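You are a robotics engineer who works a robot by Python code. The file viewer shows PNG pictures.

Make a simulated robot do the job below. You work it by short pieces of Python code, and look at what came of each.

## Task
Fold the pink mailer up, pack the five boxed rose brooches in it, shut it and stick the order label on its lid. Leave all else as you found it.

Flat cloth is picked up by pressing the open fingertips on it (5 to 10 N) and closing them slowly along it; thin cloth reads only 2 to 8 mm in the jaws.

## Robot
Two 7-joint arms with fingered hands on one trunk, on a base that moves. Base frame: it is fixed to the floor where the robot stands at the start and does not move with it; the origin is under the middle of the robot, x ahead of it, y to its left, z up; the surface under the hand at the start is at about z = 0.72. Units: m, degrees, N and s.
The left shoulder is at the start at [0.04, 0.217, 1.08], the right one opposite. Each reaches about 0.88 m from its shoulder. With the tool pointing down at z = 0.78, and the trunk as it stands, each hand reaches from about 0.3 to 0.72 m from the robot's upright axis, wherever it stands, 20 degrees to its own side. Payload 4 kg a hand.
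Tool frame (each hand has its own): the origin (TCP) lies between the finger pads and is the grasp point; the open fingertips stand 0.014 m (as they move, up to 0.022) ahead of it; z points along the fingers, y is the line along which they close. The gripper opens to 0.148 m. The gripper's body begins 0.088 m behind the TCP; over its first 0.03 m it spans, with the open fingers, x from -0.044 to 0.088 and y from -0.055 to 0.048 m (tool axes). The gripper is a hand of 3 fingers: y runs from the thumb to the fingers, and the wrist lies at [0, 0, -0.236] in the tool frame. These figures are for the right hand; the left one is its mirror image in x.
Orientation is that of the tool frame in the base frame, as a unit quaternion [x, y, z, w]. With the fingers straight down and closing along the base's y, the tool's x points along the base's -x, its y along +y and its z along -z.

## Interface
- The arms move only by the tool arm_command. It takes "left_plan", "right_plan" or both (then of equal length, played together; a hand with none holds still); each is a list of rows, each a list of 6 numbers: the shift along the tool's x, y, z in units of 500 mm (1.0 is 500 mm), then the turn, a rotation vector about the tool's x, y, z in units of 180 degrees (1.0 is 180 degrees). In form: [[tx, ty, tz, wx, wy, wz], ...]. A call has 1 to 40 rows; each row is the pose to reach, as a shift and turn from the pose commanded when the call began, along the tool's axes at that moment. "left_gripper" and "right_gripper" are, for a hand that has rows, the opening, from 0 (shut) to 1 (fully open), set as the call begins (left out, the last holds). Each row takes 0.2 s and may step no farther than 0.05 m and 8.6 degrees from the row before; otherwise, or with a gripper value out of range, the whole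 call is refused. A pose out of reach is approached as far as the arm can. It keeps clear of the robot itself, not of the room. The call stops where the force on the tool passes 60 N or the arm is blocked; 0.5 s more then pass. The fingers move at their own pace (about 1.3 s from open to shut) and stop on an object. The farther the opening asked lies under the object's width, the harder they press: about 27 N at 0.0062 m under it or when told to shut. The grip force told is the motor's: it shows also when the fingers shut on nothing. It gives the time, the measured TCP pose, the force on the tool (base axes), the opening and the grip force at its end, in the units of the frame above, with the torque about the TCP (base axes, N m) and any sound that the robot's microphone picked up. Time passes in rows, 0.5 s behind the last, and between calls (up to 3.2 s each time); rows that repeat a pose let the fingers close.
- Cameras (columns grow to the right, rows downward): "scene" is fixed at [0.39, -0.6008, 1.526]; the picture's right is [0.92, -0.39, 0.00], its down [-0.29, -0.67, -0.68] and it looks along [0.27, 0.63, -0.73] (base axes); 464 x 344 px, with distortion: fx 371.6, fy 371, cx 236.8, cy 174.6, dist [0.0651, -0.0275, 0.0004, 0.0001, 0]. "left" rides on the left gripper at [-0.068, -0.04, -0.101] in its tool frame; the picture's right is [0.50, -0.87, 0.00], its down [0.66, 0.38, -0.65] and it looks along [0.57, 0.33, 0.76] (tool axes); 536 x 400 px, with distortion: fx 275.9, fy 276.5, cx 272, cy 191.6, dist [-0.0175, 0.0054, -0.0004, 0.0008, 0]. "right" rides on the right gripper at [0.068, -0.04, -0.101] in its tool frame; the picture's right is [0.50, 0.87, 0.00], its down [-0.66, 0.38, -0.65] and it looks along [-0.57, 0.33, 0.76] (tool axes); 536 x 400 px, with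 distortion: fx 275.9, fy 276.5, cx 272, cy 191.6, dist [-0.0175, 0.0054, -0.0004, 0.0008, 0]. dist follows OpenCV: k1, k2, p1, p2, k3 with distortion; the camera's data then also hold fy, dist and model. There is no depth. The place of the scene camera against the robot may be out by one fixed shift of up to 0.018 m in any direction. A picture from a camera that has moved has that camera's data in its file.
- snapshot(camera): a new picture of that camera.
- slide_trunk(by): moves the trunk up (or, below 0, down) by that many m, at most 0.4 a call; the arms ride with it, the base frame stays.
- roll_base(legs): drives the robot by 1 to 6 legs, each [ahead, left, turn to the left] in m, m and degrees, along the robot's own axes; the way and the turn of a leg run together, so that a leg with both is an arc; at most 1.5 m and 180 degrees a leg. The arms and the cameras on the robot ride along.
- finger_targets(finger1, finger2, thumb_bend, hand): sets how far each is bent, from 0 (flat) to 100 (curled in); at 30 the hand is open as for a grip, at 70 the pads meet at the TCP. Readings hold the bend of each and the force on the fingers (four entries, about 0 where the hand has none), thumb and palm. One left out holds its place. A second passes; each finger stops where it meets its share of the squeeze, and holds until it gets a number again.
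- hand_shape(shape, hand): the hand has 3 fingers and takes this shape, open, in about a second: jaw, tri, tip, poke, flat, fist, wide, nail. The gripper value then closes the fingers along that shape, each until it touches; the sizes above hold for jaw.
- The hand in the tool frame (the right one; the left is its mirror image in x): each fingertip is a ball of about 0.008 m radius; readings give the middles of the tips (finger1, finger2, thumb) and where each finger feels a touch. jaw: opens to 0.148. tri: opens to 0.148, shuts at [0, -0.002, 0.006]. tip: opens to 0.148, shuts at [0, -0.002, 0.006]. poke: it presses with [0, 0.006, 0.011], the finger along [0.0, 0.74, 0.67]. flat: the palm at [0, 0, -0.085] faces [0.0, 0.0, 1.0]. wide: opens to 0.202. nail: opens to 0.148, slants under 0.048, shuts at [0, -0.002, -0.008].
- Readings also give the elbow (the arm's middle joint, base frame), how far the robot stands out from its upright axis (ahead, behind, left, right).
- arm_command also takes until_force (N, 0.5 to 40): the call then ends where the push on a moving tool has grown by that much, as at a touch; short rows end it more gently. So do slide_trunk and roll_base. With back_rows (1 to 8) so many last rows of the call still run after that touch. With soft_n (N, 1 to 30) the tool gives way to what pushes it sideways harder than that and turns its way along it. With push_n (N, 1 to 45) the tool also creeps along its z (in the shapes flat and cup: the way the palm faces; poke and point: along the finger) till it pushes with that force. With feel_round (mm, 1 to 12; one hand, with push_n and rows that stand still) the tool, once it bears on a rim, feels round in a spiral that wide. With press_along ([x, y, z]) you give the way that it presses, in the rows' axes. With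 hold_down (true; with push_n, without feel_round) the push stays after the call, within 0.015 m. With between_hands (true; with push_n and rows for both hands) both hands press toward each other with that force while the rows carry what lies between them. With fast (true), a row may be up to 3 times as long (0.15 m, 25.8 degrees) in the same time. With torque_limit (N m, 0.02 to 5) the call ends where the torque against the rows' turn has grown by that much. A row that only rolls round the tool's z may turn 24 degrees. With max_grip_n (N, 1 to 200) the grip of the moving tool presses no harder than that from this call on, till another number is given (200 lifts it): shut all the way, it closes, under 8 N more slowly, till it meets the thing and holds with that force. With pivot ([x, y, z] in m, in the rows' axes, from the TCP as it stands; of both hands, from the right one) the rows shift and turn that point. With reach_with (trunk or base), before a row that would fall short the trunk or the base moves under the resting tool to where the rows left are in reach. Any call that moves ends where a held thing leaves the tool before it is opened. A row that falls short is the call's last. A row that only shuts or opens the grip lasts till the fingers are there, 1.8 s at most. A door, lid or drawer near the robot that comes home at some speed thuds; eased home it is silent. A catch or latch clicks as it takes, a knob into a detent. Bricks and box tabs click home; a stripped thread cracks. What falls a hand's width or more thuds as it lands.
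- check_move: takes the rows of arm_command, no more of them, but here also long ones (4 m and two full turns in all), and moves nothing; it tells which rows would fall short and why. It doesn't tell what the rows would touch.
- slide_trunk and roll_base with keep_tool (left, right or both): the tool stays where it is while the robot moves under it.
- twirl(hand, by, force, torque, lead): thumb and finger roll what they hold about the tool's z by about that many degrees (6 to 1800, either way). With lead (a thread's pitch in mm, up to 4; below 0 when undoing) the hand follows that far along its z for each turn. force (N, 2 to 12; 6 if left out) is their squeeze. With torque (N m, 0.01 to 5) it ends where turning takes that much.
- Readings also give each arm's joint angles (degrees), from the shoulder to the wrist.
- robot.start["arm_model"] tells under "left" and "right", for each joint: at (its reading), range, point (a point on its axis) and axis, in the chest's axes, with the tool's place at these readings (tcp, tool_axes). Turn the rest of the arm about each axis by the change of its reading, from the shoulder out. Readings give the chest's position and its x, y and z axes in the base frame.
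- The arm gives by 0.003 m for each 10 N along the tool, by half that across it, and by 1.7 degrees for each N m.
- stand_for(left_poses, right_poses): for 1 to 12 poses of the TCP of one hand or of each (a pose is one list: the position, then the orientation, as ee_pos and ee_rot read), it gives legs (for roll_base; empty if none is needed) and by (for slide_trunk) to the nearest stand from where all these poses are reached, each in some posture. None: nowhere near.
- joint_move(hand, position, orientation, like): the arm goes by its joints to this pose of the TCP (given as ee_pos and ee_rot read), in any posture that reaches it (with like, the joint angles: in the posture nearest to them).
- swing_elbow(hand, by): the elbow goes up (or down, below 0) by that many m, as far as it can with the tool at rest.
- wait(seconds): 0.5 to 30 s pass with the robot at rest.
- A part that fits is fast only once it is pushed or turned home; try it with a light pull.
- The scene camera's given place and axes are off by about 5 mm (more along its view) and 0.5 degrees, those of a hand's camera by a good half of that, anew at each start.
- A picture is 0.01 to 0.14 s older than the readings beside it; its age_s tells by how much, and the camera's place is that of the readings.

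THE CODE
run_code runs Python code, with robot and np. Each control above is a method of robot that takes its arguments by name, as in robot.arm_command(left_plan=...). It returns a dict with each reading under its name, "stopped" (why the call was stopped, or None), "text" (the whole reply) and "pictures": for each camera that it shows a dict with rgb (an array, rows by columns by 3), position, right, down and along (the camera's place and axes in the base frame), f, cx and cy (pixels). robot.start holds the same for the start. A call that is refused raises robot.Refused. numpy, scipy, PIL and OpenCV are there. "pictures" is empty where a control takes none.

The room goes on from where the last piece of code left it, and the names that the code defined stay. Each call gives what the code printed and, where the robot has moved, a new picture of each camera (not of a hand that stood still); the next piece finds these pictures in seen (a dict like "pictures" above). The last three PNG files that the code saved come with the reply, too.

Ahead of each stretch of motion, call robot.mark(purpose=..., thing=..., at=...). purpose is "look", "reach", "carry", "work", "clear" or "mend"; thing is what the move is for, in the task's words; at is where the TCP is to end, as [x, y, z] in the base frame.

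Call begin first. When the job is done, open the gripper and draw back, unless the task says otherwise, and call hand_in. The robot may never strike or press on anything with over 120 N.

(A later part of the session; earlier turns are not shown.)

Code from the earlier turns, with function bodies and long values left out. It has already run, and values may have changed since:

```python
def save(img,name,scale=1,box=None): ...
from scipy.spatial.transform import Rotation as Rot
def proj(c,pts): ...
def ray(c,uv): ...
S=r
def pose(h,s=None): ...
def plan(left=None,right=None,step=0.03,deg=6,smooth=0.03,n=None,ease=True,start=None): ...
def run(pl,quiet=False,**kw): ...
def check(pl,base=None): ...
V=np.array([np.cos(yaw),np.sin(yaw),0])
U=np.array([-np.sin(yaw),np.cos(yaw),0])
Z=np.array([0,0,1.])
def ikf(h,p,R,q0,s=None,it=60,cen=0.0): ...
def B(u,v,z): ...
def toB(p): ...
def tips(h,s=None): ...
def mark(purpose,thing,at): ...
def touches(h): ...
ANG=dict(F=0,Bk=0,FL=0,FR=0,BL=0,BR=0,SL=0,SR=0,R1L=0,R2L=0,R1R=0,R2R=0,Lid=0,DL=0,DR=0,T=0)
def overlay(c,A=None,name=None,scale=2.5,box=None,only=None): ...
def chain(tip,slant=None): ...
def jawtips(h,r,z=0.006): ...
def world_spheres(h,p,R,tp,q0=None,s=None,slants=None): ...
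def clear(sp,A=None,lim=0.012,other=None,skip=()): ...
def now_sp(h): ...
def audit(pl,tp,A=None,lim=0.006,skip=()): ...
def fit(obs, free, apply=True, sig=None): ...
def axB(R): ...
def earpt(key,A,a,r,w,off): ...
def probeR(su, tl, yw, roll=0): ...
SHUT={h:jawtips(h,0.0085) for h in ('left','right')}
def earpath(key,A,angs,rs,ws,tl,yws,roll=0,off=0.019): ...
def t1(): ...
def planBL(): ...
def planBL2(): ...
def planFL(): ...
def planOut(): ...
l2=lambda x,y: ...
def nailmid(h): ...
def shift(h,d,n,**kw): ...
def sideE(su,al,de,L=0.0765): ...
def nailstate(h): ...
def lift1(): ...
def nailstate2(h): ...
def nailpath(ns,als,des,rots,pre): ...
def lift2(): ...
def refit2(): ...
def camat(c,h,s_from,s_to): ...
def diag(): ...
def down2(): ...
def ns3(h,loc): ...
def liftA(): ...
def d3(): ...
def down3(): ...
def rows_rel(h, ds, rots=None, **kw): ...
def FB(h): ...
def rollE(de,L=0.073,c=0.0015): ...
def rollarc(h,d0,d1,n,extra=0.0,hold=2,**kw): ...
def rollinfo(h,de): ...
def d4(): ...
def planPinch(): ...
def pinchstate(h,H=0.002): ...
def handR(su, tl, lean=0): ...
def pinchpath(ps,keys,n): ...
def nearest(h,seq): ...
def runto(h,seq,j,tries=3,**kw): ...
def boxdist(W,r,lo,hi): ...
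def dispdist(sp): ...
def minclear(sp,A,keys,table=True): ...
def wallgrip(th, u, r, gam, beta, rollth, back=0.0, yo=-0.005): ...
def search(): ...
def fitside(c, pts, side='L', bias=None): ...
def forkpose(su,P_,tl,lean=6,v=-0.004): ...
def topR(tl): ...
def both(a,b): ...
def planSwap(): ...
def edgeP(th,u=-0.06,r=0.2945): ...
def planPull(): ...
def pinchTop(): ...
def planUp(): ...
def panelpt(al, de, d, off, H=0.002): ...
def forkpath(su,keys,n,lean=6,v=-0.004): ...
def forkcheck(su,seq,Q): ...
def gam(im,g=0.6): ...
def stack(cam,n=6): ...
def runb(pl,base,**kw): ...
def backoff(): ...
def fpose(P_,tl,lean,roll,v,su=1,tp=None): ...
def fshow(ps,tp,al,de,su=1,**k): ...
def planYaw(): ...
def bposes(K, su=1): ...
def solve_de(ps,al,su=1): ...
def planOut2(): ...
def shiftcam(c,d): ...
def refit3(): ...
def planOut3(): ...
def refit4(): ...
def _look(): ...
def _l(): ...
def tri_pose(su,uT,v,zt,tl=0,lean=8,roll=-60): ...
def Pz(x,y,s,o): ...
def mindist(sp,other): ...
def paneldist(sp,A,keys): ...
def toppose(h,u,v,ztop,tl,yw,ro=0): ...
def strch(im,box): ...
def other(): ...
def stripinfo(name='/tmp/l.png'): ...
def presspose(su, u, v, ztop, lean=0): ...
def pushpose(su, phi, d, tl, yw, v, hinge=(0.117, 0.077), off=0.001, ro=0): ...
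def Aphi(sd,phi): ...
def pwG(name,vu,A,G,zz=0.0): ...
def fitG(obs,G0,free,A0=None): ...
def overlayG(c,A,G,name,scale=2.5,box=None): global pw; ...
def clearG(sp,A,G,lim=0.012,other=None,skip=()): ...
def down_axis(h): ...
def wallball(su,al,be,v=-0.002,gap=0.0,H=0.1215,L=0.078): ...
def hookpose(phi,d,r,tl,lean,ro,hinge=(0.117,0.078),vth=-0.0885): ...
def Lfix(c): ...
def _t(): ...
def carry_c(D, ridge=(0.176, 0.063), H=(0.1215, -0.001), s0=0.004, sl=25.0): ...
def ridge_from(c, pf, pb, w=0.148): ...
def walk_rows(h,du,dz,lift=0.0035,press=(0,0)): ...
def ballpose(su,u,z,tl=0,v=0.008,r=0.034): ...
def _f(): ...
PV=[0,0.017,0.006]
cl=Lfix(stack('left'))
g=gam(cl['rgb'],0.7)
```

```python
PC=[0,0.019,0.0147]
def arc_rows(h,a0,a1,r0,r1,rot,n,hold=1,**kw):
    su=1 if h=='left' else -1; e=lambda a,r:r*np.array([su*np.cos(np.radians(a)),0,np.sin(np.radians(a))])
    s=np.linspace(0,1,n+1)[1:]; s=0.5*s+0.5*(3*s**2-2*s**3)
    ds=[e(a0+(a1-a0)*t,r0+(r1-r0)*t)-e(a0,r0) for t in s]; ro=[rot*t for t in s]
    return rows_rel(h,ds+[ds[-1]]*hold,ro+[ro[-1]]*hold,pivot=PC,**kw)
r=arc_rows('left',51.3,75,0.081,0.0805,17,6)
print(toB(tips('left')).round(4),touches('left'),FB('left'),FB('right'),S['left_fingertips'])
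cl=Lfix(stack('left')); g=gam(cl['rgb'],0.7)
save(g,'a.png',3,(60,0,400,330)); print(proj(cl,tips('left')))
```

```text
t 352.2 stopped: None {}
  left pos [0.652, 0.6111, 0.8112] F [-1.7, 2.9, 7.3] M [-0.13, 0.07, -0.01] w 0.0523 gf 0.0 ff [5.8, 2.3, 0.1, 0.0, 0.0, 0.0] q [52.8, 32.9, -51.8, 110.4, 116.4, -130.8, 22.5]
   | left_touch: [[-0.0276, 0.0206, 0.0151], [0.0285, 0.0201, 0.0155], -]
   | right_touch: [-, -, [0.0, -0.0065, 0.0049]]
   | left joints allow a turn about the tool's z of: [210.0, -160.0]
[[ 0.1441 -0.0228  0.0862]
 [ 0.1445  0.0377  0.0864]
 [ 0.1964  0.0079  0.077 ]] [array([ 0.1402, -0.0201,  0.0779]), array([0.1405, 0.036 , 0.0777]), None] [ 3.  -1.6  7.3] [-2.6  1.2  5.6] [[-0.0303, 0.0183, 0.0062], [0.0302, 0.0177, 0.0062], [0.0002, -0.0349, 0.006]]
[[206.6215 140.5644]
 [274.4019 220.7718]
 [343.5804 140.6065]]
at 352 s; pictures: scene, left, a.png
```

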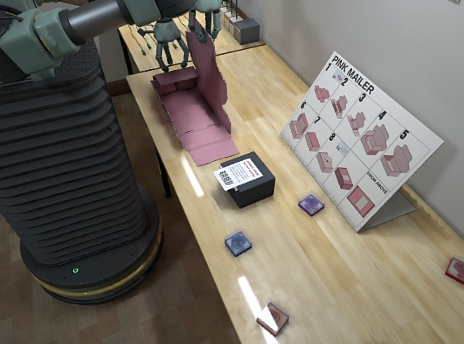

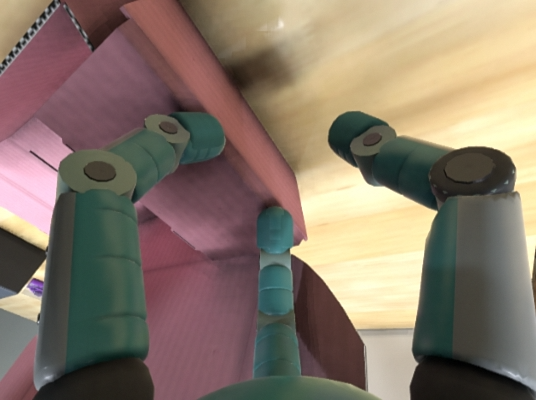

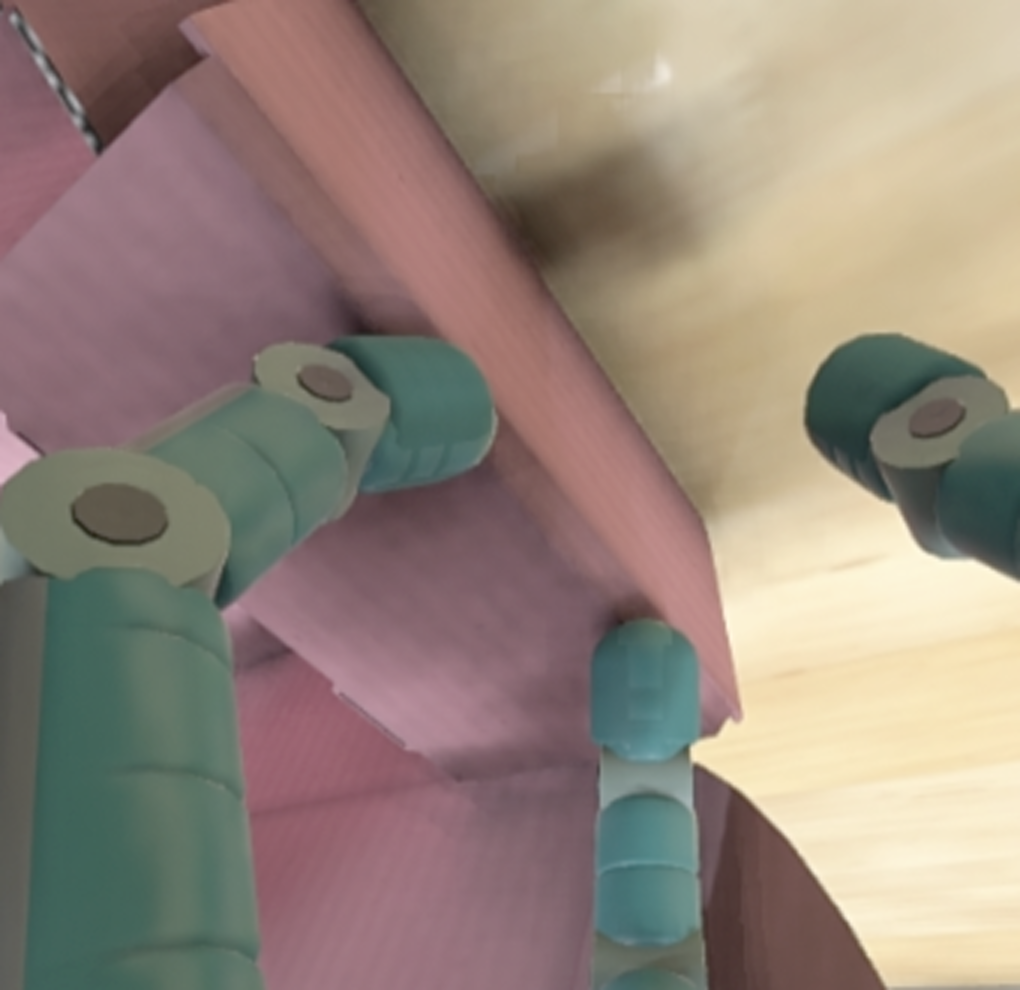

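```python
print(ridge_from(cl,Pz(171,82,3,(60,0)),Pz(720,735,3,(60,0))))
r=arc_rows('left',75,91,0.0805,0.0785,11,5)
print(toB(tips('left')).round(4),touches('left'),FB('left'),FB('right'),S['left_fingertips'])
cl=Lfix(stack('left')); g=gam(cl['rgb'],0.7)
save(g,'a.png',3,(0,0,400,330)); print(proj(cl,tips('left')))
ANG.update(SL=87,R1L=40,R2L=74)
cs=stack('scene'); overlay(cs,None,'s.png',6,(110,0,310,180))
```

```text
[[ 0.1403 -0.0744  0.079 ]
 [ 0.1421  0.0736  0.079 ]]
t 353.8 stopped: None {}
  left pos [0.6525, 0.5867, 0.8171] F [-3.1, 4.4, 11.2] M [-0.12, 0.17, 0.02] w 0.0527 gf 0.0 ff [9.1, 3.0, 0.0, 0.0, 0.0, 0.0] q [63.7, 26.9, -66.6, 106.8, 120.7, -136.1, 35.3]
   | left_touch: [[-0.0278, 0.0176, 0.0142], [0.0266, 0.0177, 0.0146], -]
   | right_touch: [-, -, [-0.0009, -0.0066, 0.0037]]
   | left joints allow a turn about the tool's z of: [220.0, -150.0]
[[ 0.1227 -0.0226  0.0898]
 [ 0.1227  0.0371  0.0887]
 [ 0.1737  0.0075  0.0895]] [array([ 0.1214, -0.0207,  0.0807]), array([0.1211, 0.0337, 0.0803]), None] [ 4.5 -2.9 11.2] [-2.4 -0.4  5.9] [[-0.0297, 0.0162, 0.0051], [0.03, 0.016, 0.0062], [0.0002, -0.0349, 0.006]]
[[209.1896 140.7053]
 [276.1869 220.1495]
 [343.375  140.5363]]
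at 354 s; pictures: scene, left, a.png, s.png
```

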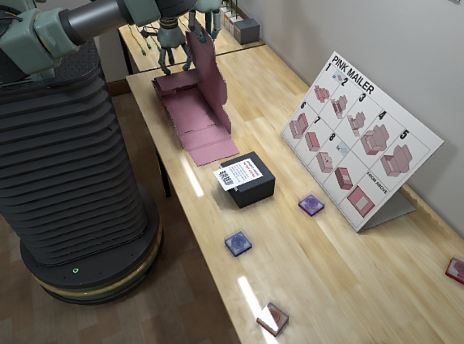

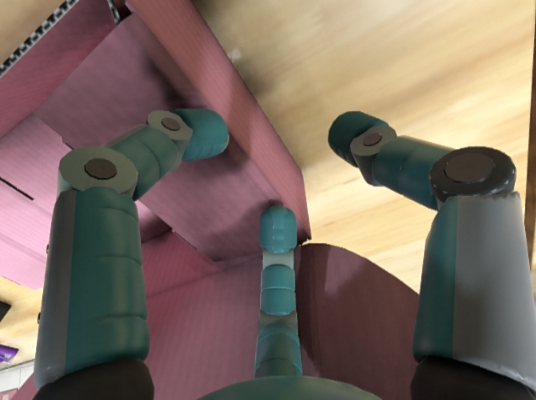

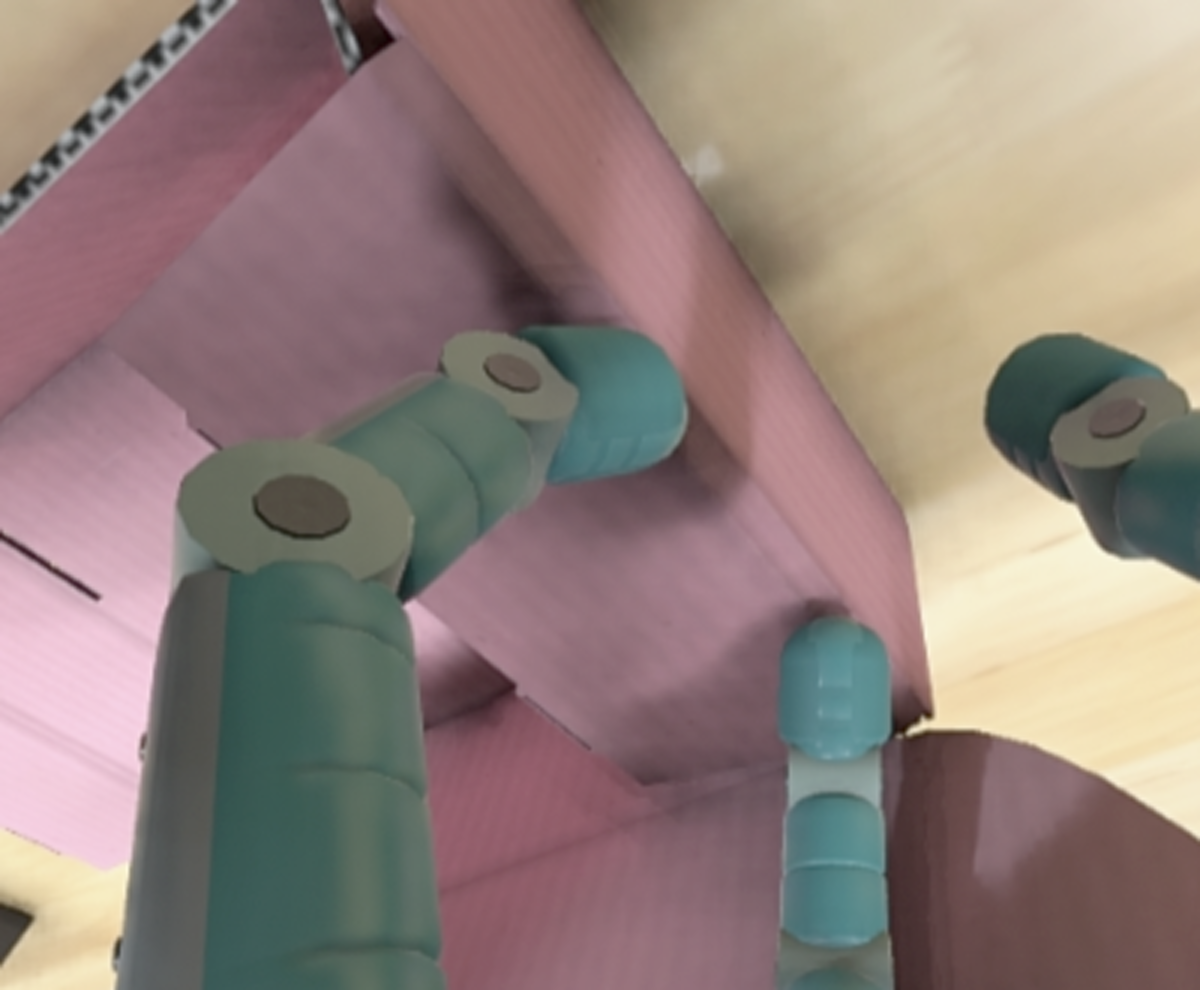

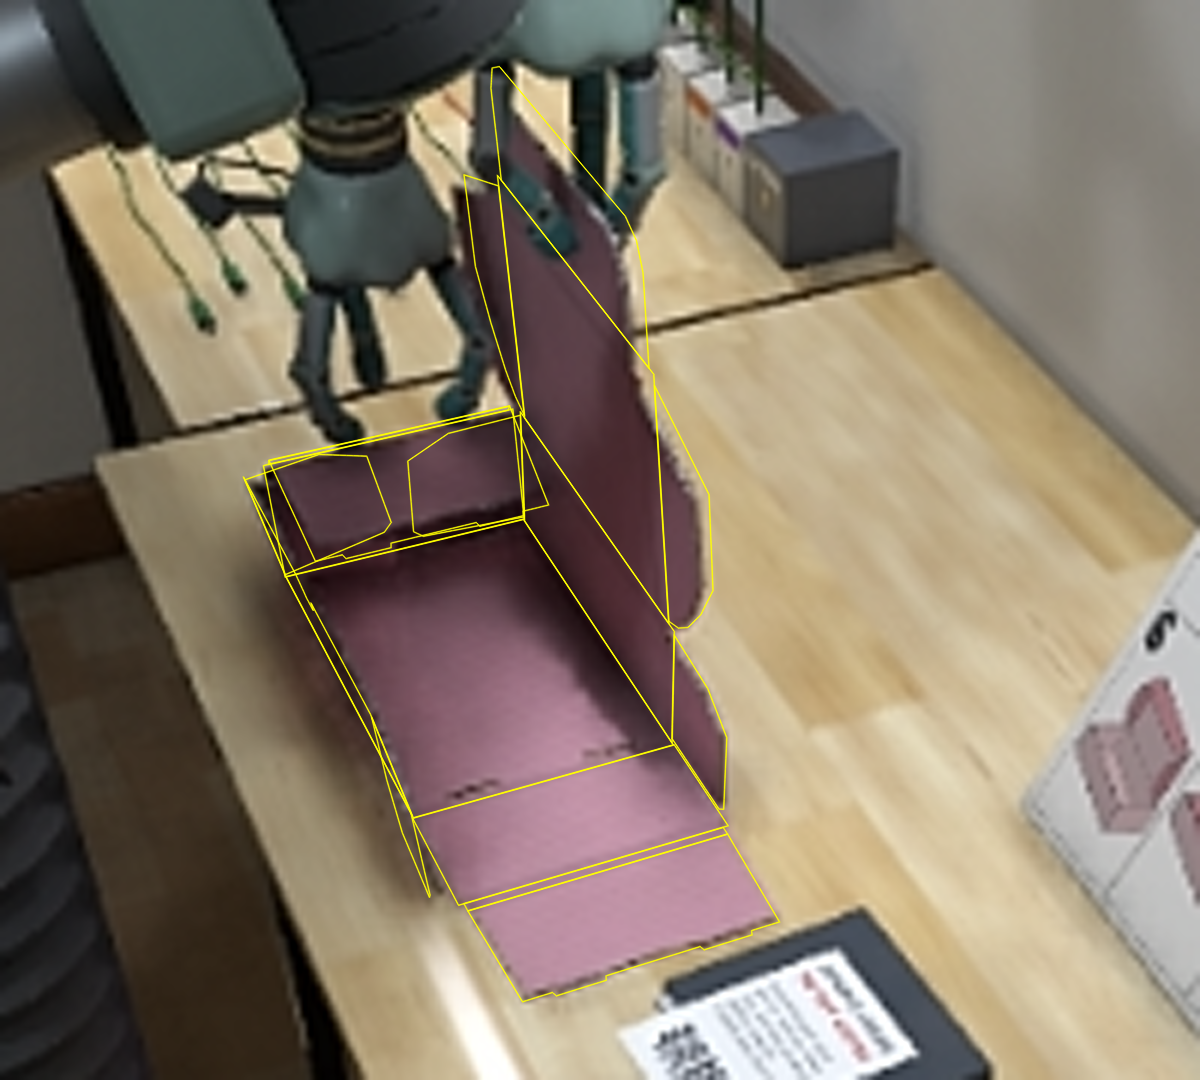

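```python
def _f():
    l=lambda x,y:Pz(x,y,3,(0,0)); zz=-0.0018
    obs=[(cl,l(357,72),'R2L',(-0.074,0.2015),zz),(cl,l(934,715),'SL',(0.077,0.1955),zz),(cl,l(385,0),'SL',[(-0.077,0.1955),(0.077,0.1955)],zz),(cl,l(700,400),'SL',[(-0.077,0.1955),(0.077,0.1955)],zz),
      (cl,l(908,520),'SL',(0.077,0.1205),zz),(cl,l(578,0),'SL',[(-0.077,0.1205),(0.077,0.1205)],zz),
      (cl,l(645,788),'R2L',(0.071,0.275),zz),(cl,l(105,343),'R2L',(-0.071,0.275),zz),(cl,l(515,693),'R2L',(0.027,0.278),zz)]
    fit(obs,['SL','R1L','R2L','x','y','yaw'],apply=False);fit(obs,['SL','R1L','R2L','yaw'],apply=False)
    for nm,px,z in (('back bottom',(908,520),-0.0005),('bottom',(578,0),-0.0005),('back top',(934,715),0.076),('front top',(378,10),0.076),('ridge f',(357,72),0.0805),('ear',(355,70),0.075),('ear',(322,0),0.073)):
        v=ray(cl,[l(*px)])[0]; p0=toB(cl['position']); d=np.array([v@U,v@V,v[2]]); print(nm,(p0+d*(z-p0[2])/d[2]).round(4))
_f()
overlay(cl,None,'l.png',2.5,None,['SL','R1L','R2L','base','F','Bk','FL','BL'])
```

```text
fit [0.6506 0.4537] 2.36 {'SL': 90.6, 'R1L': 45.6, 'R2L': 52.8} res [ 0.7  0.4  0.4 -0.3  0.6 -1.5 -0.  -1.6 -0.5  0.1 -0.2 -0.6 -0.2  0.3
 -0.3]
fit [0.65   0.4478] 1.98 {'SL': 86.5, 'R1L': 46.2, 'R2L': 56.5} res [ 1.4 -0.2 -0.8 -0.1  1.2 -1.7 -6.4  1.3 -7.5 -0.9 -0.2 -1.1 -1.4 -0.5
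 -0.5]
back bottom [ 0.1278  0.0788 -0.0005]
bottom [ 0.1279 -0.069  -0.0005]
back top [0.1279 0.0759 0.076 ]
front top [ 0.1252 -0.078   0.076 ]
ridge f [ 0.12   -0.0744  0.0805]
ear [ 0.1172 -0.0752  0.075 ]
ear [ 0.1188 -0.0826  0.073 ]
at 354 s; pictures: l.png
```

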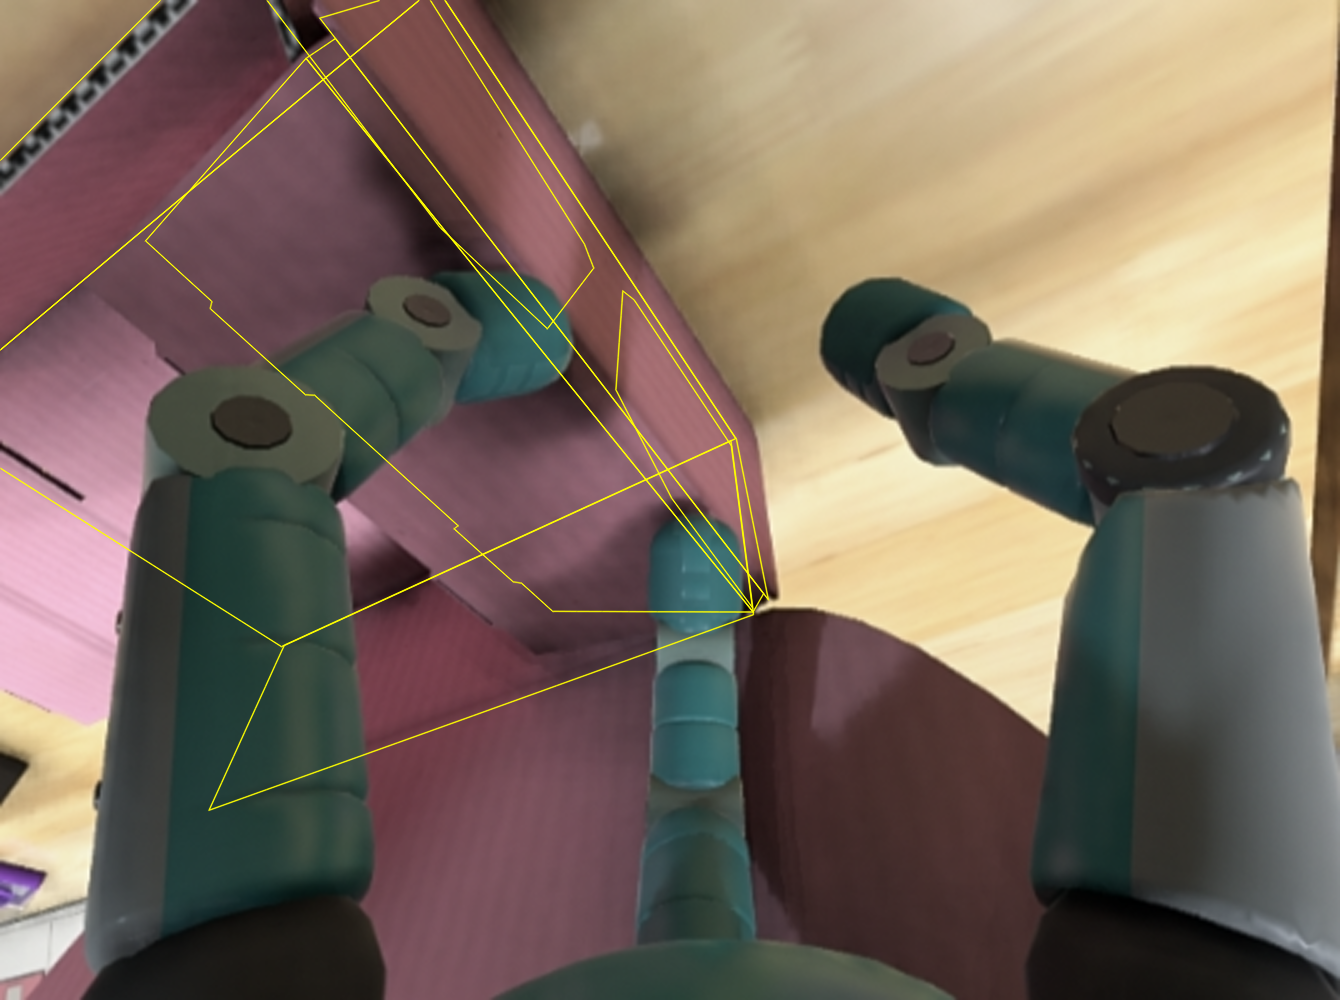

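```python
cr=stack('right'); overlay(cr,None,'r.png',4,(50,0,330,230),['base','F','SR','R1R','R2R','FR','Bk'])
save(gam(cr['rgb'],0.7),'a.png',4,(50,0,330,230))
save(gam(cs['rgb'],0.55),'s.png',12,(140,50,220,110))
```

```text
at 354 s; pictures: r.png, a.png, s.png
```

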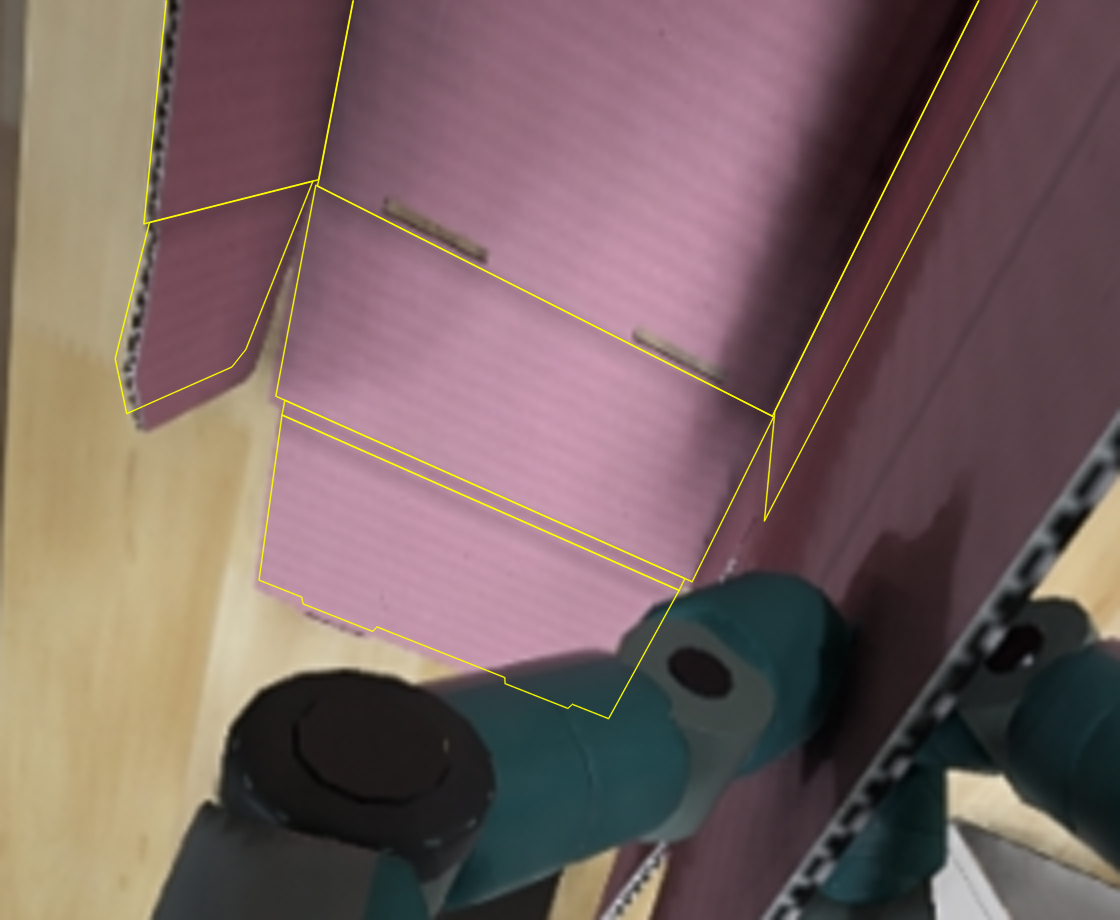

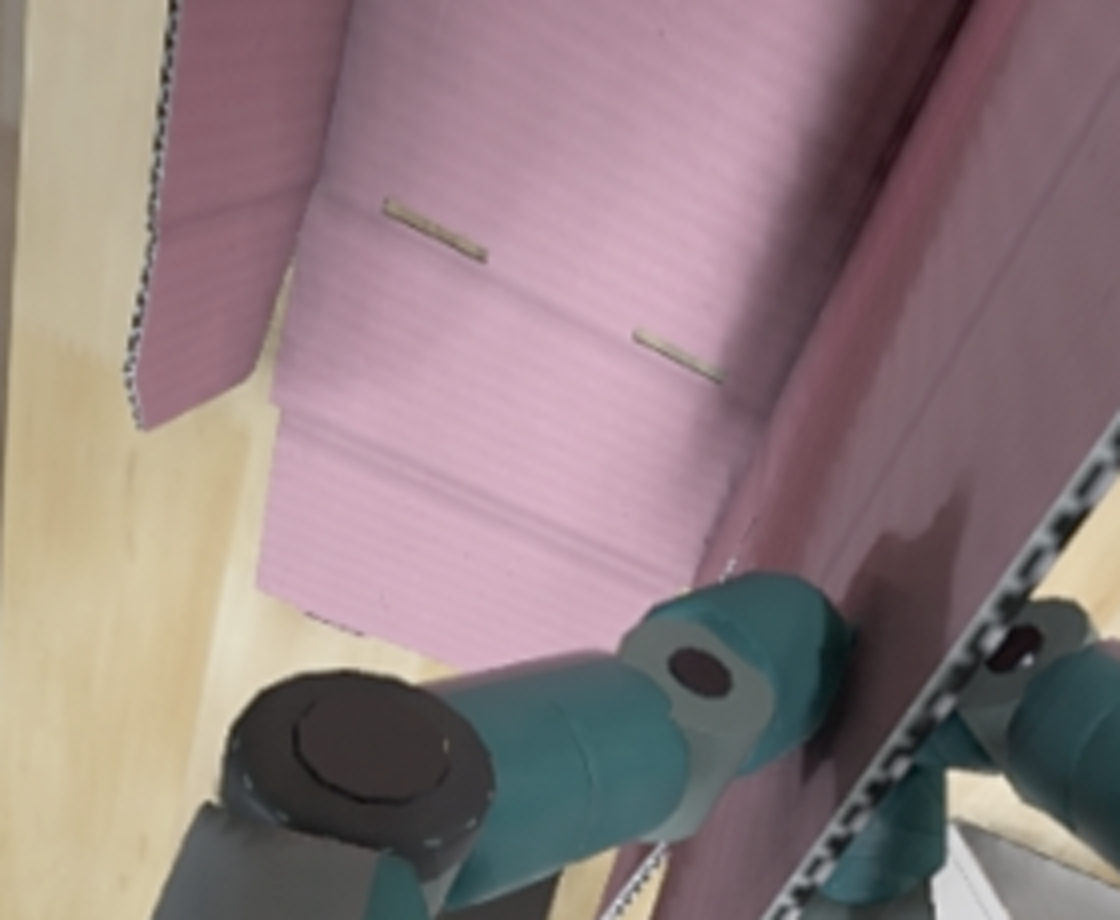

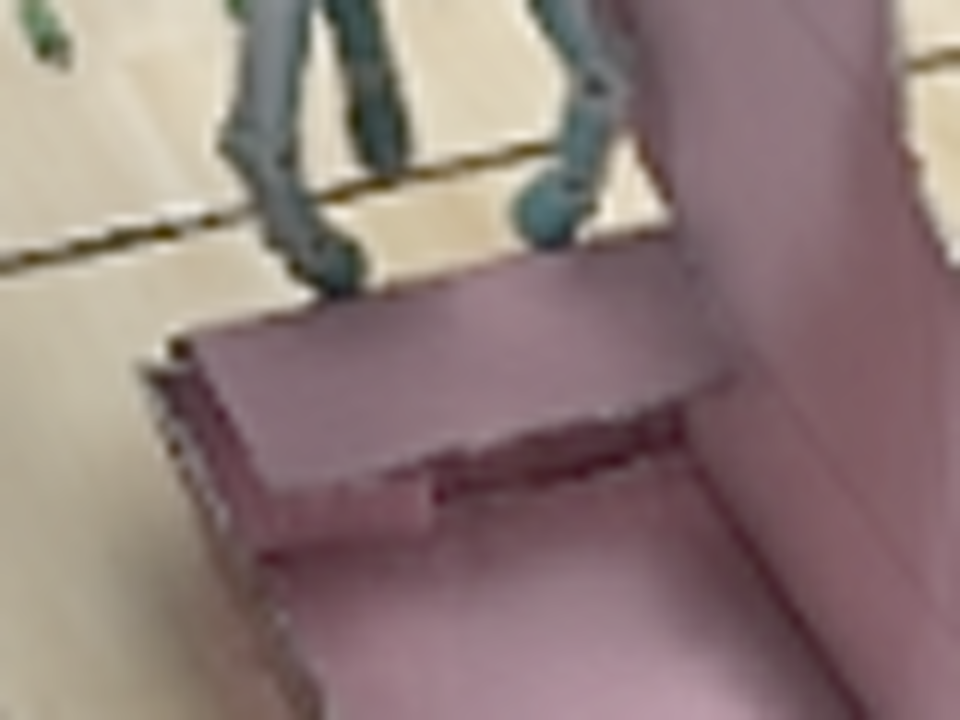

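```python
ANG.update(SL=88.5,R1L=46,R2L=55,FL=105)
def hk(phi,d,r,tl,lean,ro,hinge=(0.120,0.0785),vth=-0.091,off=0.0):
    R=Rot.from_rotvec(U*np.radians(-lean))*probeR(-1,tl,0,ro); tp=jawtips('right',r); W=R.apply(tp); a=np.radians(phi)
    e=-U*np.sin(a)-Z*np.cos(a); n=-U*np.cos(a)+Z*np.sin(a); k=0 if W[0]@U>W[1]@U else 1
    p=B(hinge[0],0,hinge[1])+d*e+(0.0095+off)*n-W[k]
    p=p+V*(vth-toB(p+W[2])[1])
    return (p,R)
def _f():
    spL=now_sp('left'); out=[]
    for tl in (20,28,36,44):
      for lean in (0,10,20,30):
        for ro in (-60,-45,-30,-15,0,15,30):
          for r in (0.04,0.05):
            tp=jawtips('right',r); p,R=hk(80,0.042,r,tl,lean,ro); t=toB(p+R.apply(tp))
            if t[2,2]>0.068 or t[2,0]>0.105: continue
            res=[]
            for phi in (80,40,0):
                p,R=hk(phi,0.042,r,tl,lean,ro); A=Aphi('L',phi); A.update(F=86,Bk=80,FL=90)
                sp=world_spheres('right',p,R,tp); res.append(clear(sp,A,0.005,other=spL))
            out.append((tl,lean,ro,r,t.round(3).tolist(),res))
    return out
O=_f(); print(len(O))
for o in O:
    if sum(x.count('=') for x in o[5])<=9: print(o)
```

```text
205
(20, 10, -60, 0.04, [[0.077, -0.095, 0.081], [0.044, -0.034, 0.079], [0.012, -0.091, 0.057]], ['th-tip:F=0 f2-tip:R2L=3 f1-tip:F=4', 'th-tip:F=2 f1-tip:F=5', 'th-tip:F=3'])
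(20, 10, -60, 0.05, [[0.077, -0.096, 0.081], [0.036, -0.02, 0.079], [-0.004, -0.091, 0.051]], ['th-tip:F=1 th-mid:F=3', 'th-tip:F=3', 'th-tip:table=1 th-tip:F=4'])
(20, 20, -60, 0.04, [[0.077, -0.099, 0.081], [0.044, -0.039, 0.09], [0.012, -0.091, 0.058]], ['th-tip:F=0', 'th-tip:F=2', 'th-tip:F=3'])
(20, 20, -60, 0.05, [[0.077, -0.101, 0.081], [0.036, -0.026, 0.092], [-0.004, -0.091, 0.053]], ['th-tip:F=0', 'th-tip:F=2', 'th-tip:table=2 th-tip:F=4'])
(20, 30, -60, 0.04, [[0.077, -0.103, 0.081], [0.044, -0.045, 0.1], [0.012, -0.091, 0.06]], ['th-tip:F=-0', 'th-tip:F=2', 'th-tip:F=3 f2-prox:other f1-prox=37'])
(20, 30, -60, 0.05, [[0.077, -0.106, 0.081], [0.036, -0.033, 0.105], [-0.004, -0.091, 0.055]], ['th-tip:F=0', 'th-tip:F=2', 'th-tip:F=3 th-tip:table=4'])
(20, 30, -45, 0.04, [[0.077, -0.087, 0.081], [0.031, -0.036, 0.091], [0.014, -0.091, 0.052]], ['f1-tip:F=-3 th-tip:F=1', 'f1-tip:F=-4 th-tip:F=3', 'f1-tip:F=-2 th-tip:table=1 f1-tip:FL=2 th-tip:F=4'])
(20, 30, -45, 0.05, [[0.077, -0.086, 0.081], [0.019, -0.022, 0.093], [-0.002, -0.091, 0.045]], ['f1-tip:F=-3 th-tip:F=1', 'f1-tip:F=-5 th-tip:F=3', 'th-tip:table=-6 f1-tip:F=-3 f1-tip:FL=2 th-tip:F=4'])
(28, 10, -60, 0.04, [[0.077, -0.097, 0.081], [0.046, -0.035, 0.075], [0.016, -0.091, 0.049]], ['f2-tip:R2L=-2 th-tip:F=1 th-mid:F=5', 'th-tip:F=3', 'th-tip:table=-2 th-tip:F=4'])
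(28, 10, -60, 0.05, [[0.077, -0.098, 0.081], [0.039, -0.021, 0.074], [0.001, -0.091, 0.041]], ['f2-tip:R2L=-0 th-tip:F=1 th-mid:F=4', 'th-tip:F=3', 'th-tip:table=-10 th-tip:F=5'])
(28, 20, -60, 0.04, [[0.077, -0.102, 0.081], [0.046, -0.04, 0.086], [0.016, -0.091, 0.05]], ['th-tip:F=1', 'th-tip:F=3', 'th-tip:table=-1 th-tip:F=4'])
(28, 20, -60, 0.05, [[0.077, -0.105, 0.081], [0.039, -0.027, 0.087], [0.001, -0.091, 0.042]], ['th-tip:F=1', 'th-tip:F=3', 'th-tip:table=-8 th-tip:F=4'])
(28, 30, -60, 0.04, [[0.077, -0.107, 0.081], [0.046, -0.047, 0.096], [0.016, -0.091, 0.052]], ['th-tip:F=1', 'th-tip:F=2', 'th-tip:table=2 th-tip:F=4'])
(28, 30, -60, 0.05, [[0.077, -0.111, 0.081], [0.039, -0.036, 0.1], [0.001, -0.091, 0.045]], ['th-tip:F=1', 'th-tip:F=3', 'th-tip:table=-5 th-tip:F=4'])
(28, 30, -45, 0.04, [[0.077, -0.091, 0.081], [0.034, -0.037, 0.085], [0.018, -0.091, 0.044]], ['f1-tip:F=1 th-tip:F=1', 'f1-tip:F=1 th-tip:F=3', 'th-tip:table=-6 f1-tip:F=2 th-tip:F=4'])
(28, 30, -45, 0.05, [[0.077, -0.091, 0.081], [0.023, -0.024, 0.086], [0.003, -0.091, 0.035]], ['f1-tip:F=1 th-tip:F=2', 'th-tip:table=1 f1-tip:F=1 th-tip:F=4', 'th-tip:table=-15 th-mid:table=1 f1-tip:F=2'])
(36, 10, -60, 0.04, [[0.077, -0.098, 0.081], [0.049, -0.035, 0.071], [0.021, -0.091, 0.04]], ['f2-tip:R2L=-6 th-tip:F=1 th-mid:F=5', 'th-tip:F=3', 'th-tip:table=-10 th-tip:F=5'])
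(36, 10, -60, 0.05, [[0.077, -0.1, 0.081], [0.042, -0.022, 0.069], [0.007, -0.091, 0.03]], ['f2-tip:R2L=-6 th-tip:F=2 th-mid:F=4', 'th-tip:table=-4 th-tip:F=4', 'th-tip:table=-20 th-mid:table=-3 palm:F=1'])
(36, 20, -60, 0.04, [[0.077, -0.105, 0.081], [0.049, -0.042, 0.082], [0.021, -0.091, 0.042]], ['th-tip:F=1 f2-tip:R2L=5', 'th-tip:F=3', 'th-tip:table=-8 th-tip:F=4'])
(36, 20, -60, 0.05, [[0.077, -0.108, 0.081], [0.042, -0.029, 0.082], [0.007, -0.091, 0.033]], ['th-tip:F=2', 'th-tip:table=-2 th-tip:F=4', 'th-tip:table=-18 th-mid:table=-2'])
(36, 30, -60, 0.04, [[0.077, -0.111, 0.081], [0.049, -0.049, 0.093], [0.021, -0.091, 0.045]], ['th-tip:F=1', 'th-tip:F=3', 'th-tip:table=-5 th-tip:F=4'])
(36, 30, -60, 0.05, [[0.077, -0.116, 0.081], [0.042, -0.039, 0.096], [0.007, -0.091, 0.036]], ['th-tip:F=2', 'th-tip:table=2 th-tip:F=4', 'th-tip:table=-14 th-mid:table=1'])
(36, 30, -45, 0.04, [[0.077, -0.095, 0.081], [0.037, -0.038, 0.08], [0.023, -0.091, 0.038]], ['th-tip:F=2 f1-tip:F=4', 'th-tip:table=3 th-tip:F=4 f1-tip:F=5', 'th-tip:table=-13 th-mid:table=-0'])
(36, 30, -45, 0.05, [[0.077, -0.096, 0.081], [0.027, -0.025, 0.08], [0.009, -0.091, 0.027]], ['th-tip:F=2', 'th-tip:table=-8 th-tip:F=4', 'th-tip:table=-24 th-mid:table=-9 th-prox:table=1'])
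(44, 20, -60, 0.04, [[0.077, -0.107, 0.081], [0.052, -0.043, 0.078], [0.027, -0.091, 0.035]], ['f2-tip:R2L=1 th-tip:F=2', 'th-tip:table=1 th-tip:F=4', 'th-tip:table=-15 th-mid:table=-3 th-prox:table=2'])
(44, 20, -60, 0.05, [[0.077, -0.112, 0.081], [0.046, -0.031, 0.078], [0.015, -0.091, 0.024]], ['f2-tip:R2L=1 th-tip:F=2', 'th-tip:table=-11 th-mid:table=3 th-tip:F=5', 'th-tip:table=-27 th-mid:table=-13 th-prox:table=-3 body:F=-0'])
(44, 30, -60, 0.04, [[0.077, -0.115, 0.081], [0.052, -0.051, 0.09], [0.027, -0.091, 0.039]], ['th-tip:F=1', 'th-tip:F=3 th-tip:table=4', 'th-tip:table=-12 th-mid:table=-1 th-prox:table=2'])
(44, 30, -60, 0.05, [[0.077, -0.121, 0.081], [0.046, -0.041, 0.092], [0.015, -0.091, 0.028]], ['th-tip:F=2', 'th-tip:table=-6 th-tip:F=4', 'th-tip:table=-22 th-mid:table=-9 th-prox:table=-2'])
(44, 30, -45, 0.04, [[0.077, -0.099, 0.081], [0.042, -0.039, 0.076], [0.029, -0.091, 0.031]], ['f2-tip:R2L=-0 th-tip:F=2', 'th-tip:table=-3 th-tip:F=4', 'th-tip:table=-19 th-mid:table=-9 th-prox:table=-5'])
at 354 s; pictures: none, as the robot has not moved
```

```python
def pokeF(u,v,z,tl=45,yw=-40,h='right',su=-1):
    R=probeR(su,tl,yw); W=R.apply(SHUT[h]); k=(W@V).argmax()
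    return (B(u,v,z)-W[k],R)
HG=(0.120,0.0785)
def _f():
    p,R=pose('right'); A=dict(ANG,Bk=78,Lid=0)
    p1=(p+Z*0.055+V*0.004,R)
    way=[(B(-0.02,0.02,0.315),probeR(-1,8,-40)),(B(0.01,-0.085,0.19),probeR(-1,35,-40)),pokeF(0.055,-0.116,0.085),pokeF(0.06,-0.106,0.062)]
    pl=plan(right=way,start={'right':p1},step=0.035,deg=7,smooth=0.03)
    audit(pl,{'right':SHUT['right']},A,0.008)
    pk=plan(right=[pokeF(0.06,-0.0885,0.062)],start={'right':way[-1]},step=0.007)
    audit(pk,{'right':SHUT['right']},dict(A,F=89),0.008)
    w2=[pokeF(0.06,-0.102,0.075),pokeF(0.058,-0.095,0.10,48,-32),pushpose(1,82,0.05,54,-11,0.0,HG,0.012),pushpose(1,80,0.05,54,-11,0.018,HG,0.002)]
    p2=plan(right=w2,start={'right':pk['right'][-1]},step=0.025,smooth=0.015)
    audit(p2,{'right':SHUT['right']},A,0.008)
    sw={'right':[pushpose(1,ph,0.05,54,-11,0.018,HG,0.0) for ph in range(70,-1,-10)]}
    audit(sw,{'right':SHUT['right']},lambda i:dict(Aphi('L',70-10*i),Bk=78,Lid=0,FL=90),0.008)
    allp=[p1]+pl['right']+pk['right']+p2['right']+sw['right']; print(len(allp)); check({'right':allp})
    q=np.array(S['right_joint angles'])
    for P in allp[::3]:
        q,e=ikf('right',*P,q,S); print(q.round(0),round(e,4))
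    return p1,way,w2
R_p1,R_way,R_w2=_f()
```

```text
audit 11 rows:
  10 r: f1-tip:F=7
audit 3 rows:
  1 r: f1-tip:F=6 f2-tip:F=7
  2 r: f1-tip:F=1 f2-tip:F=1 f2-mid:F=5 f2-prox:F=7 f1-mid:F=7
audit 7 rows:
  0 r: f1-tip:F=-2 f2-tip:F=-1 f2-mid:F=3
  1 r: f2-tip:F=1
  3 r: f1-tip:other f1-prox=35
  4 r: f1-tip:other f1-mid=30
  5 r: f2-tip:R2L=7 th-tip:other f1-tip=33
  6 r: f2-tip:R2L=-1 th-tip:R2L=3 f1-tip:other f2-tip=31
audit 8 rows:
  0 r: f2-tip:R2L=-2 th-tip:R2L=0 f1-tip:R2L=6 f1-tip:other f2-tip=30
  1 r: f2-tip:R2L=-2 th-tip:R2L=-1 f1-tip:R2L=4 f1-tip:other f2-tip=30
  2 r: th-tip:R2L=-2 f2-tip:R2L=-2 f1-tip:R2L=1 f1-tip:other f2-tip=35
  3 r: th-tip:R2L=-3 f2-tip:R2L=-1 f1-tip:R2L=-0 f1-tip:other f2-tip=34
  4 r: th-tip:R2L=-3 f1-tip:R2L=-2 f2-tip:R2L=-0 f1-mid:other f2-tip=31
  5 r: f1-tip:R2L=-4 th-tip:R2L=-4 f2-tip:R2L=0 f1-prox:other f2-tip=32
  6 r: f1-tip:R2L=-4 th-tip:R2L=-3 f2-tip:R2L=2 cam:other f1-prox=24
  7 r: f1-tip:R2L=-5 th-tip:R2L=-2 f1-tip:BL=0 f1-tip:SL=2 th-tip:BL=3 f2-tip:R2L=4 th-tip:SL=4 f1-mid:R2L=7 th-tip:FL=8 cam:other f1-prox=15
30
right hand would fall short: row 8, 9, 10, 11 (row 8: joint 4 at its end (1 is at the shoulder); short by 0.015 m and 2.0 degrees; another posture of the arm reaches the last pose; with reach_with the robot looks for a place from which the rows are in reach)
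right fingertips at the last pose, as now bent (base frame): [[0.662, 0.559, 0.744], [0.663, 0.554, 0.736], [0.65, 0.558, 0.74]]
[ 113.   15. -101.   76.  149. -111.   95.] 0.0
[112.  26. -96. 107. 132. -92. 106.] 0.0
[ 97.  34. -99. 140.  84. -77. 139.] 0.0
[  72.   30. -106.  144.   46.  -87.  156.] 0.0137
[  65.   30. -108.  139.   34.  -81.  152.] 0.0001
[  66.   30. -107.  140.   36.  -80.  152.] 0.0
[  79.   36. -109.  125.   42.  -35.  130.] 0.0
[  92.   27. -128.  105.   52.    0.  112.] 0.0
[  89.   24. -130.   99.   50.    5.  110.] 0.0
[  82.   24. -125.   98.   50.   -0.  108.] 0.0
at 354 s; pictures: scene
```

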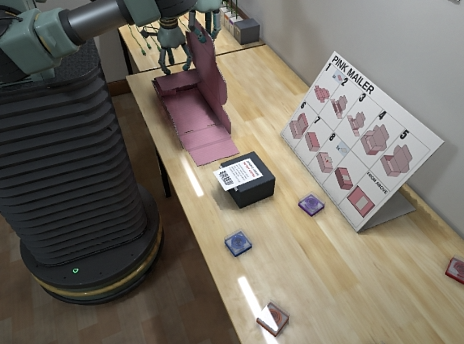

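```python
def _f():
    spL=now_sp('left'); A=dict(Aphi('L',0),Bk=78,Lid=0,FL=90); q0=np.array([82,24,-125,98,50,0,108.])
    for tl in (54,58,62):
        for yw in (-11,-20):
            for ro in (-20,0,20):
                P=pushpose(1,0,0.047,tl,yw,0.012,(0.118,0.0785),0.0,ro); sp=world_spheres('right',*P,SHUT['right'],q0)
                print(tl,yw,ro,clear(sp,A,0.012,other=spL,skip=('R2L','SL','FL','BL','R1L')),sp[3].round(0))
    p1=R_p1
    way=[(B(-0.02,0.03,0.315),probeR(-1,10,-10)),(B(0.01,-0.05,0.20),probeR(-1,38,-15)),(B(0.045,-0.108,0.11),probeR(-1,50,-28)),pokeF(0.06,-0.112,0.08,50,-32),pokeF(0.06,-0.106,0.062,50,-32)]
    pl=plan(right=way,start={'right':p1},step=0.035,deg=7,smooth=0.03)
    A=dict(ANG,Bk=78,Lid=0)
    audit(pl,{'right':SHUT['right']},A,0.008)
    pk=plan(right=[pokeF(0.06,-0.0885,0.062,50,-32)],start={'right':way[-1]},step=0.007)
    audit(pk,{'right':SHUT['right']},dict(A,F=89),0.008)
    check({'right':[p1]+pl['right']+pk['right']})
    return way
R_way=_f()
```

```text
54 -11 -20 f1-prox:other f2-tip=23 [  80.   23. -123.   97.   41.   -2.   99.]
54 -11 0 f2-tip:base=11 cam:other f1-prox=18 [  79.   23. -121.   98.   51.   -4.  109.]
54 -11 20 f1-mid:other f2-tip=23 [  82.   21. -124.   96.   61.   -0.  119.]
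54 -20 -20 f1-prox:other f1-tip=22 [  69.   27. -107.  103.   39.  -21.   99.]
54 -20 0 f2-tip:base=11 cam:other f1-prox=13 [  65.   28. -102.  104.   46.  -25.  111.]
54 -20 20 cam:other f1-prox=13 [ 64.  28. -99. 102.  54. -26. 123.]
58 -11 -20 f2-tip:base=12 f1-prox:other f2-tip=26 [  76.   25. -120.   96.   38.    1.   96.]
58 -11 0 f2-tip:base=11 f2-prox:base=11 f1-prox:other f2-tip=24 [  76.   25. -119.   97.   48.    0.  106.]
58 -11 20 f2-prox:base=11 f1-mid:other f2-tip=26 [  80.   23. -123.   95.   59.    4.  117.]
58 -20 -20 f1-prox:other f1-tip=24 [  64.   29. -103.  103.   36.  -18.   97.]
58 -20 0 palm:F=11 f2-tip:base=11 cam:other f1-prox=20 [ 61.  30. -99. 103.  43. -21. 109.]
58 -20 20 cam:other f1-prox=21 [ 61.  29. -96. 102.  52. -22. 120.]
62 -11 -20 f2-tip:base=11 f1-prox:other f2-tip=29 [  73.   26. -117.   95.   36.    5.   94.]
62 -11 0 f2-prox:base=7 f2-mid:base=9 f2-prox:table=9 f2-tip:base=10 f2-mid:table=10 f2-tip:table=12 f1-prox:other f2-tip=28 [  73.   26. -118.   96.   46.    5.  104.]
62 -11 20 f2-prox:base=7 f2-mid:base=8 f2-prox:table=8 f2-mid:table=10 f1-mid:other f2-tip=29 [  77.   24. -123.   93.   57.   10.  114.]
62 -20 -20 wrist:F=2 wrist:FR=6 palm:F=11 f2-tip:base=12 th-tip:base=12 f1-prox:other f1-tip=27 [  60.   30. -100.  101.   33.  -14.   95.]
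62 -20 0 wrist:F=2 wrist:FR=6 palm:F=8 f2-prox:base=8 f2-mid:base=10 f2-tip:base=10 f2-prox:table=10 f2-mid:table=12 f2-tip:table=12 cam:other f1-prox=27 [ 58.  30. -96. 102.  41. -16. 106.]
62 -20 20 f2-prox:base=8 f2-mid:base=10 f2-prox:table=10 f2-mid:table=11 wrist:F=12 cam:other f1-prox=28 [ 58.  30. -94. 100.  51. -17. 117.]
audit 11 rows:
  9 r: f2-tip:F=8
  10 r: f1-tip:F=7
audit 3 rows:
  1 r: f1-tip:F=6 f2-tip:F=7
  2 r: f1-tip:F=1 f2-tip:F=1 f2-prox:F=3 f2-mid:F=4 f1-mid:F=6
every row is in reach
right fingertips at the last pose, as now bent (base frame): [[0.558, 0.505, 0.778], [0.558, 0.498, 0.771], [0.546, 0.506, 0.771]]
at 354 s; pictures: scene
```

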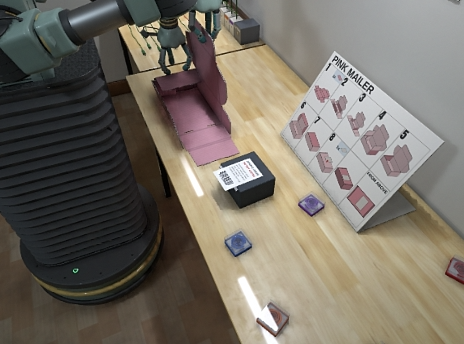

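```python
r=rows_rel('left',[(-0.0008,0,-0.001),(-0.0015,0,-0.002),(-0.0015,0,-0.002)],push_n=20,press_along=down_axis('left'),hold_down=True)
print(toB(tips('left')).round(4),touches('left'),FB('left'),FB('right'))
if r['stopped'] is None and FB('left')[2]>12:
    mark('clear','lid of the pink mailer',R_p1[0])
    p,R=pose('right')
    pl=plan(right=[R_p1],step=0.02); pl['right']=[(p,R)]+pl['right']
    r=run(pl,right_gripper=0.2)
    print(FB('left'),FB('right'),toB(tips('left')).round(4))
```

```text
t 355.2 stopped: None {}
  left pos [0.6527, 0.5861, 0.8155] F [-3.5, 5.4, 18.9] M [-0.27, 0.24, -0.02] w 0.0532 gf 0.0 ff [12.7, 6.7, 0.0, 0.1, 0.1, 0.0] q [63.4, 26.7, -66.3, 106.4, 120.3, -135.9, 34.7]
   | left_touch: [[-0.0274, 0.0189, 0.0143], [0.0266, 0.0199, 0.0154], -]
   | right_touch: [-, -, [-0.0001, -0.0062, 0.0053]]
   | left joints allow a turn about the tool's z of: [220.0, -150.0]
[[ 0.1225 -0.0225  0.0886]
 [ 0.1224  0.0371  0.0877]
 [ 0.1731  0.0077  0.0878]] [array([ 0.1194, -0.0201,  0.079 ]), array([0.1183, 0.0339, 0.0779]), None] [ 5.5 -3.3 18.9] [-2.3  0.7  7.1]
t 358.6 stopped: None {}
  right pos [0.7288, 0.4201, 1.0426] F [-0.2, 0.5, 0.3] M [-0.01, -0.01, 0.03] w 0.0296 gf 0.0 ff [0.0, 0.0, 0.0, 0.0, 0.0, 0.0] q [113.5, 14.9, -100.9, 77.1, 149.0, -110.6, 95.1]
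   | left_touch: [[-0.0277, 0.0191, 0.0152], [0.0287, 0.0191, 0.0145], -]
   | right joints allow a turn about the tool's z of: [100.0, -310.0]
[ 2.4 -1.9 18. ] [ 0.5 -0.2  0.3] [[ 0.1168 -0.022   0.0872]
 [ 0.117   0.0368  0.0868]
 [ 0.1706  0.0079  0.0871]]
at 359 s; pictures: scene, right
```

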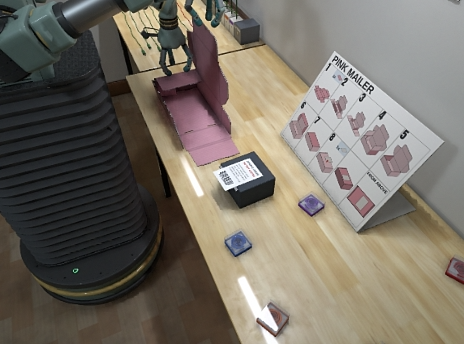

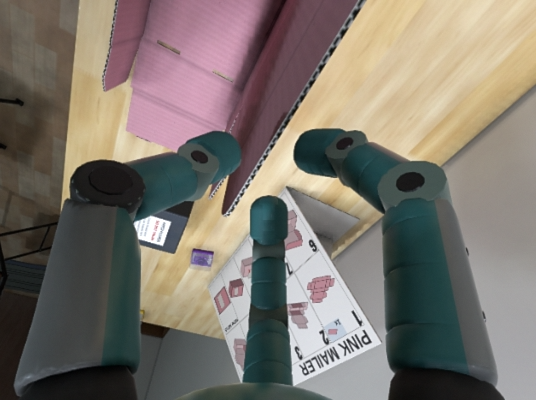

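```python
cl=Lfix(stack('left')); cs=stack('scene'); cr=stack('right')
save(gam(cl['rgb'],0.7),'a.png',3,(0,0,400,330)); overlay(cs,None,'s.png',6,(110,0,310,180)); overlay(cr,None,'r.png',4,(80,0,380,230),['base','F','SR','R1R','R2R','FR','Bk','T','Lid'])
```

```text
at 359 s; pictures: a.png, s.png, r.png
```

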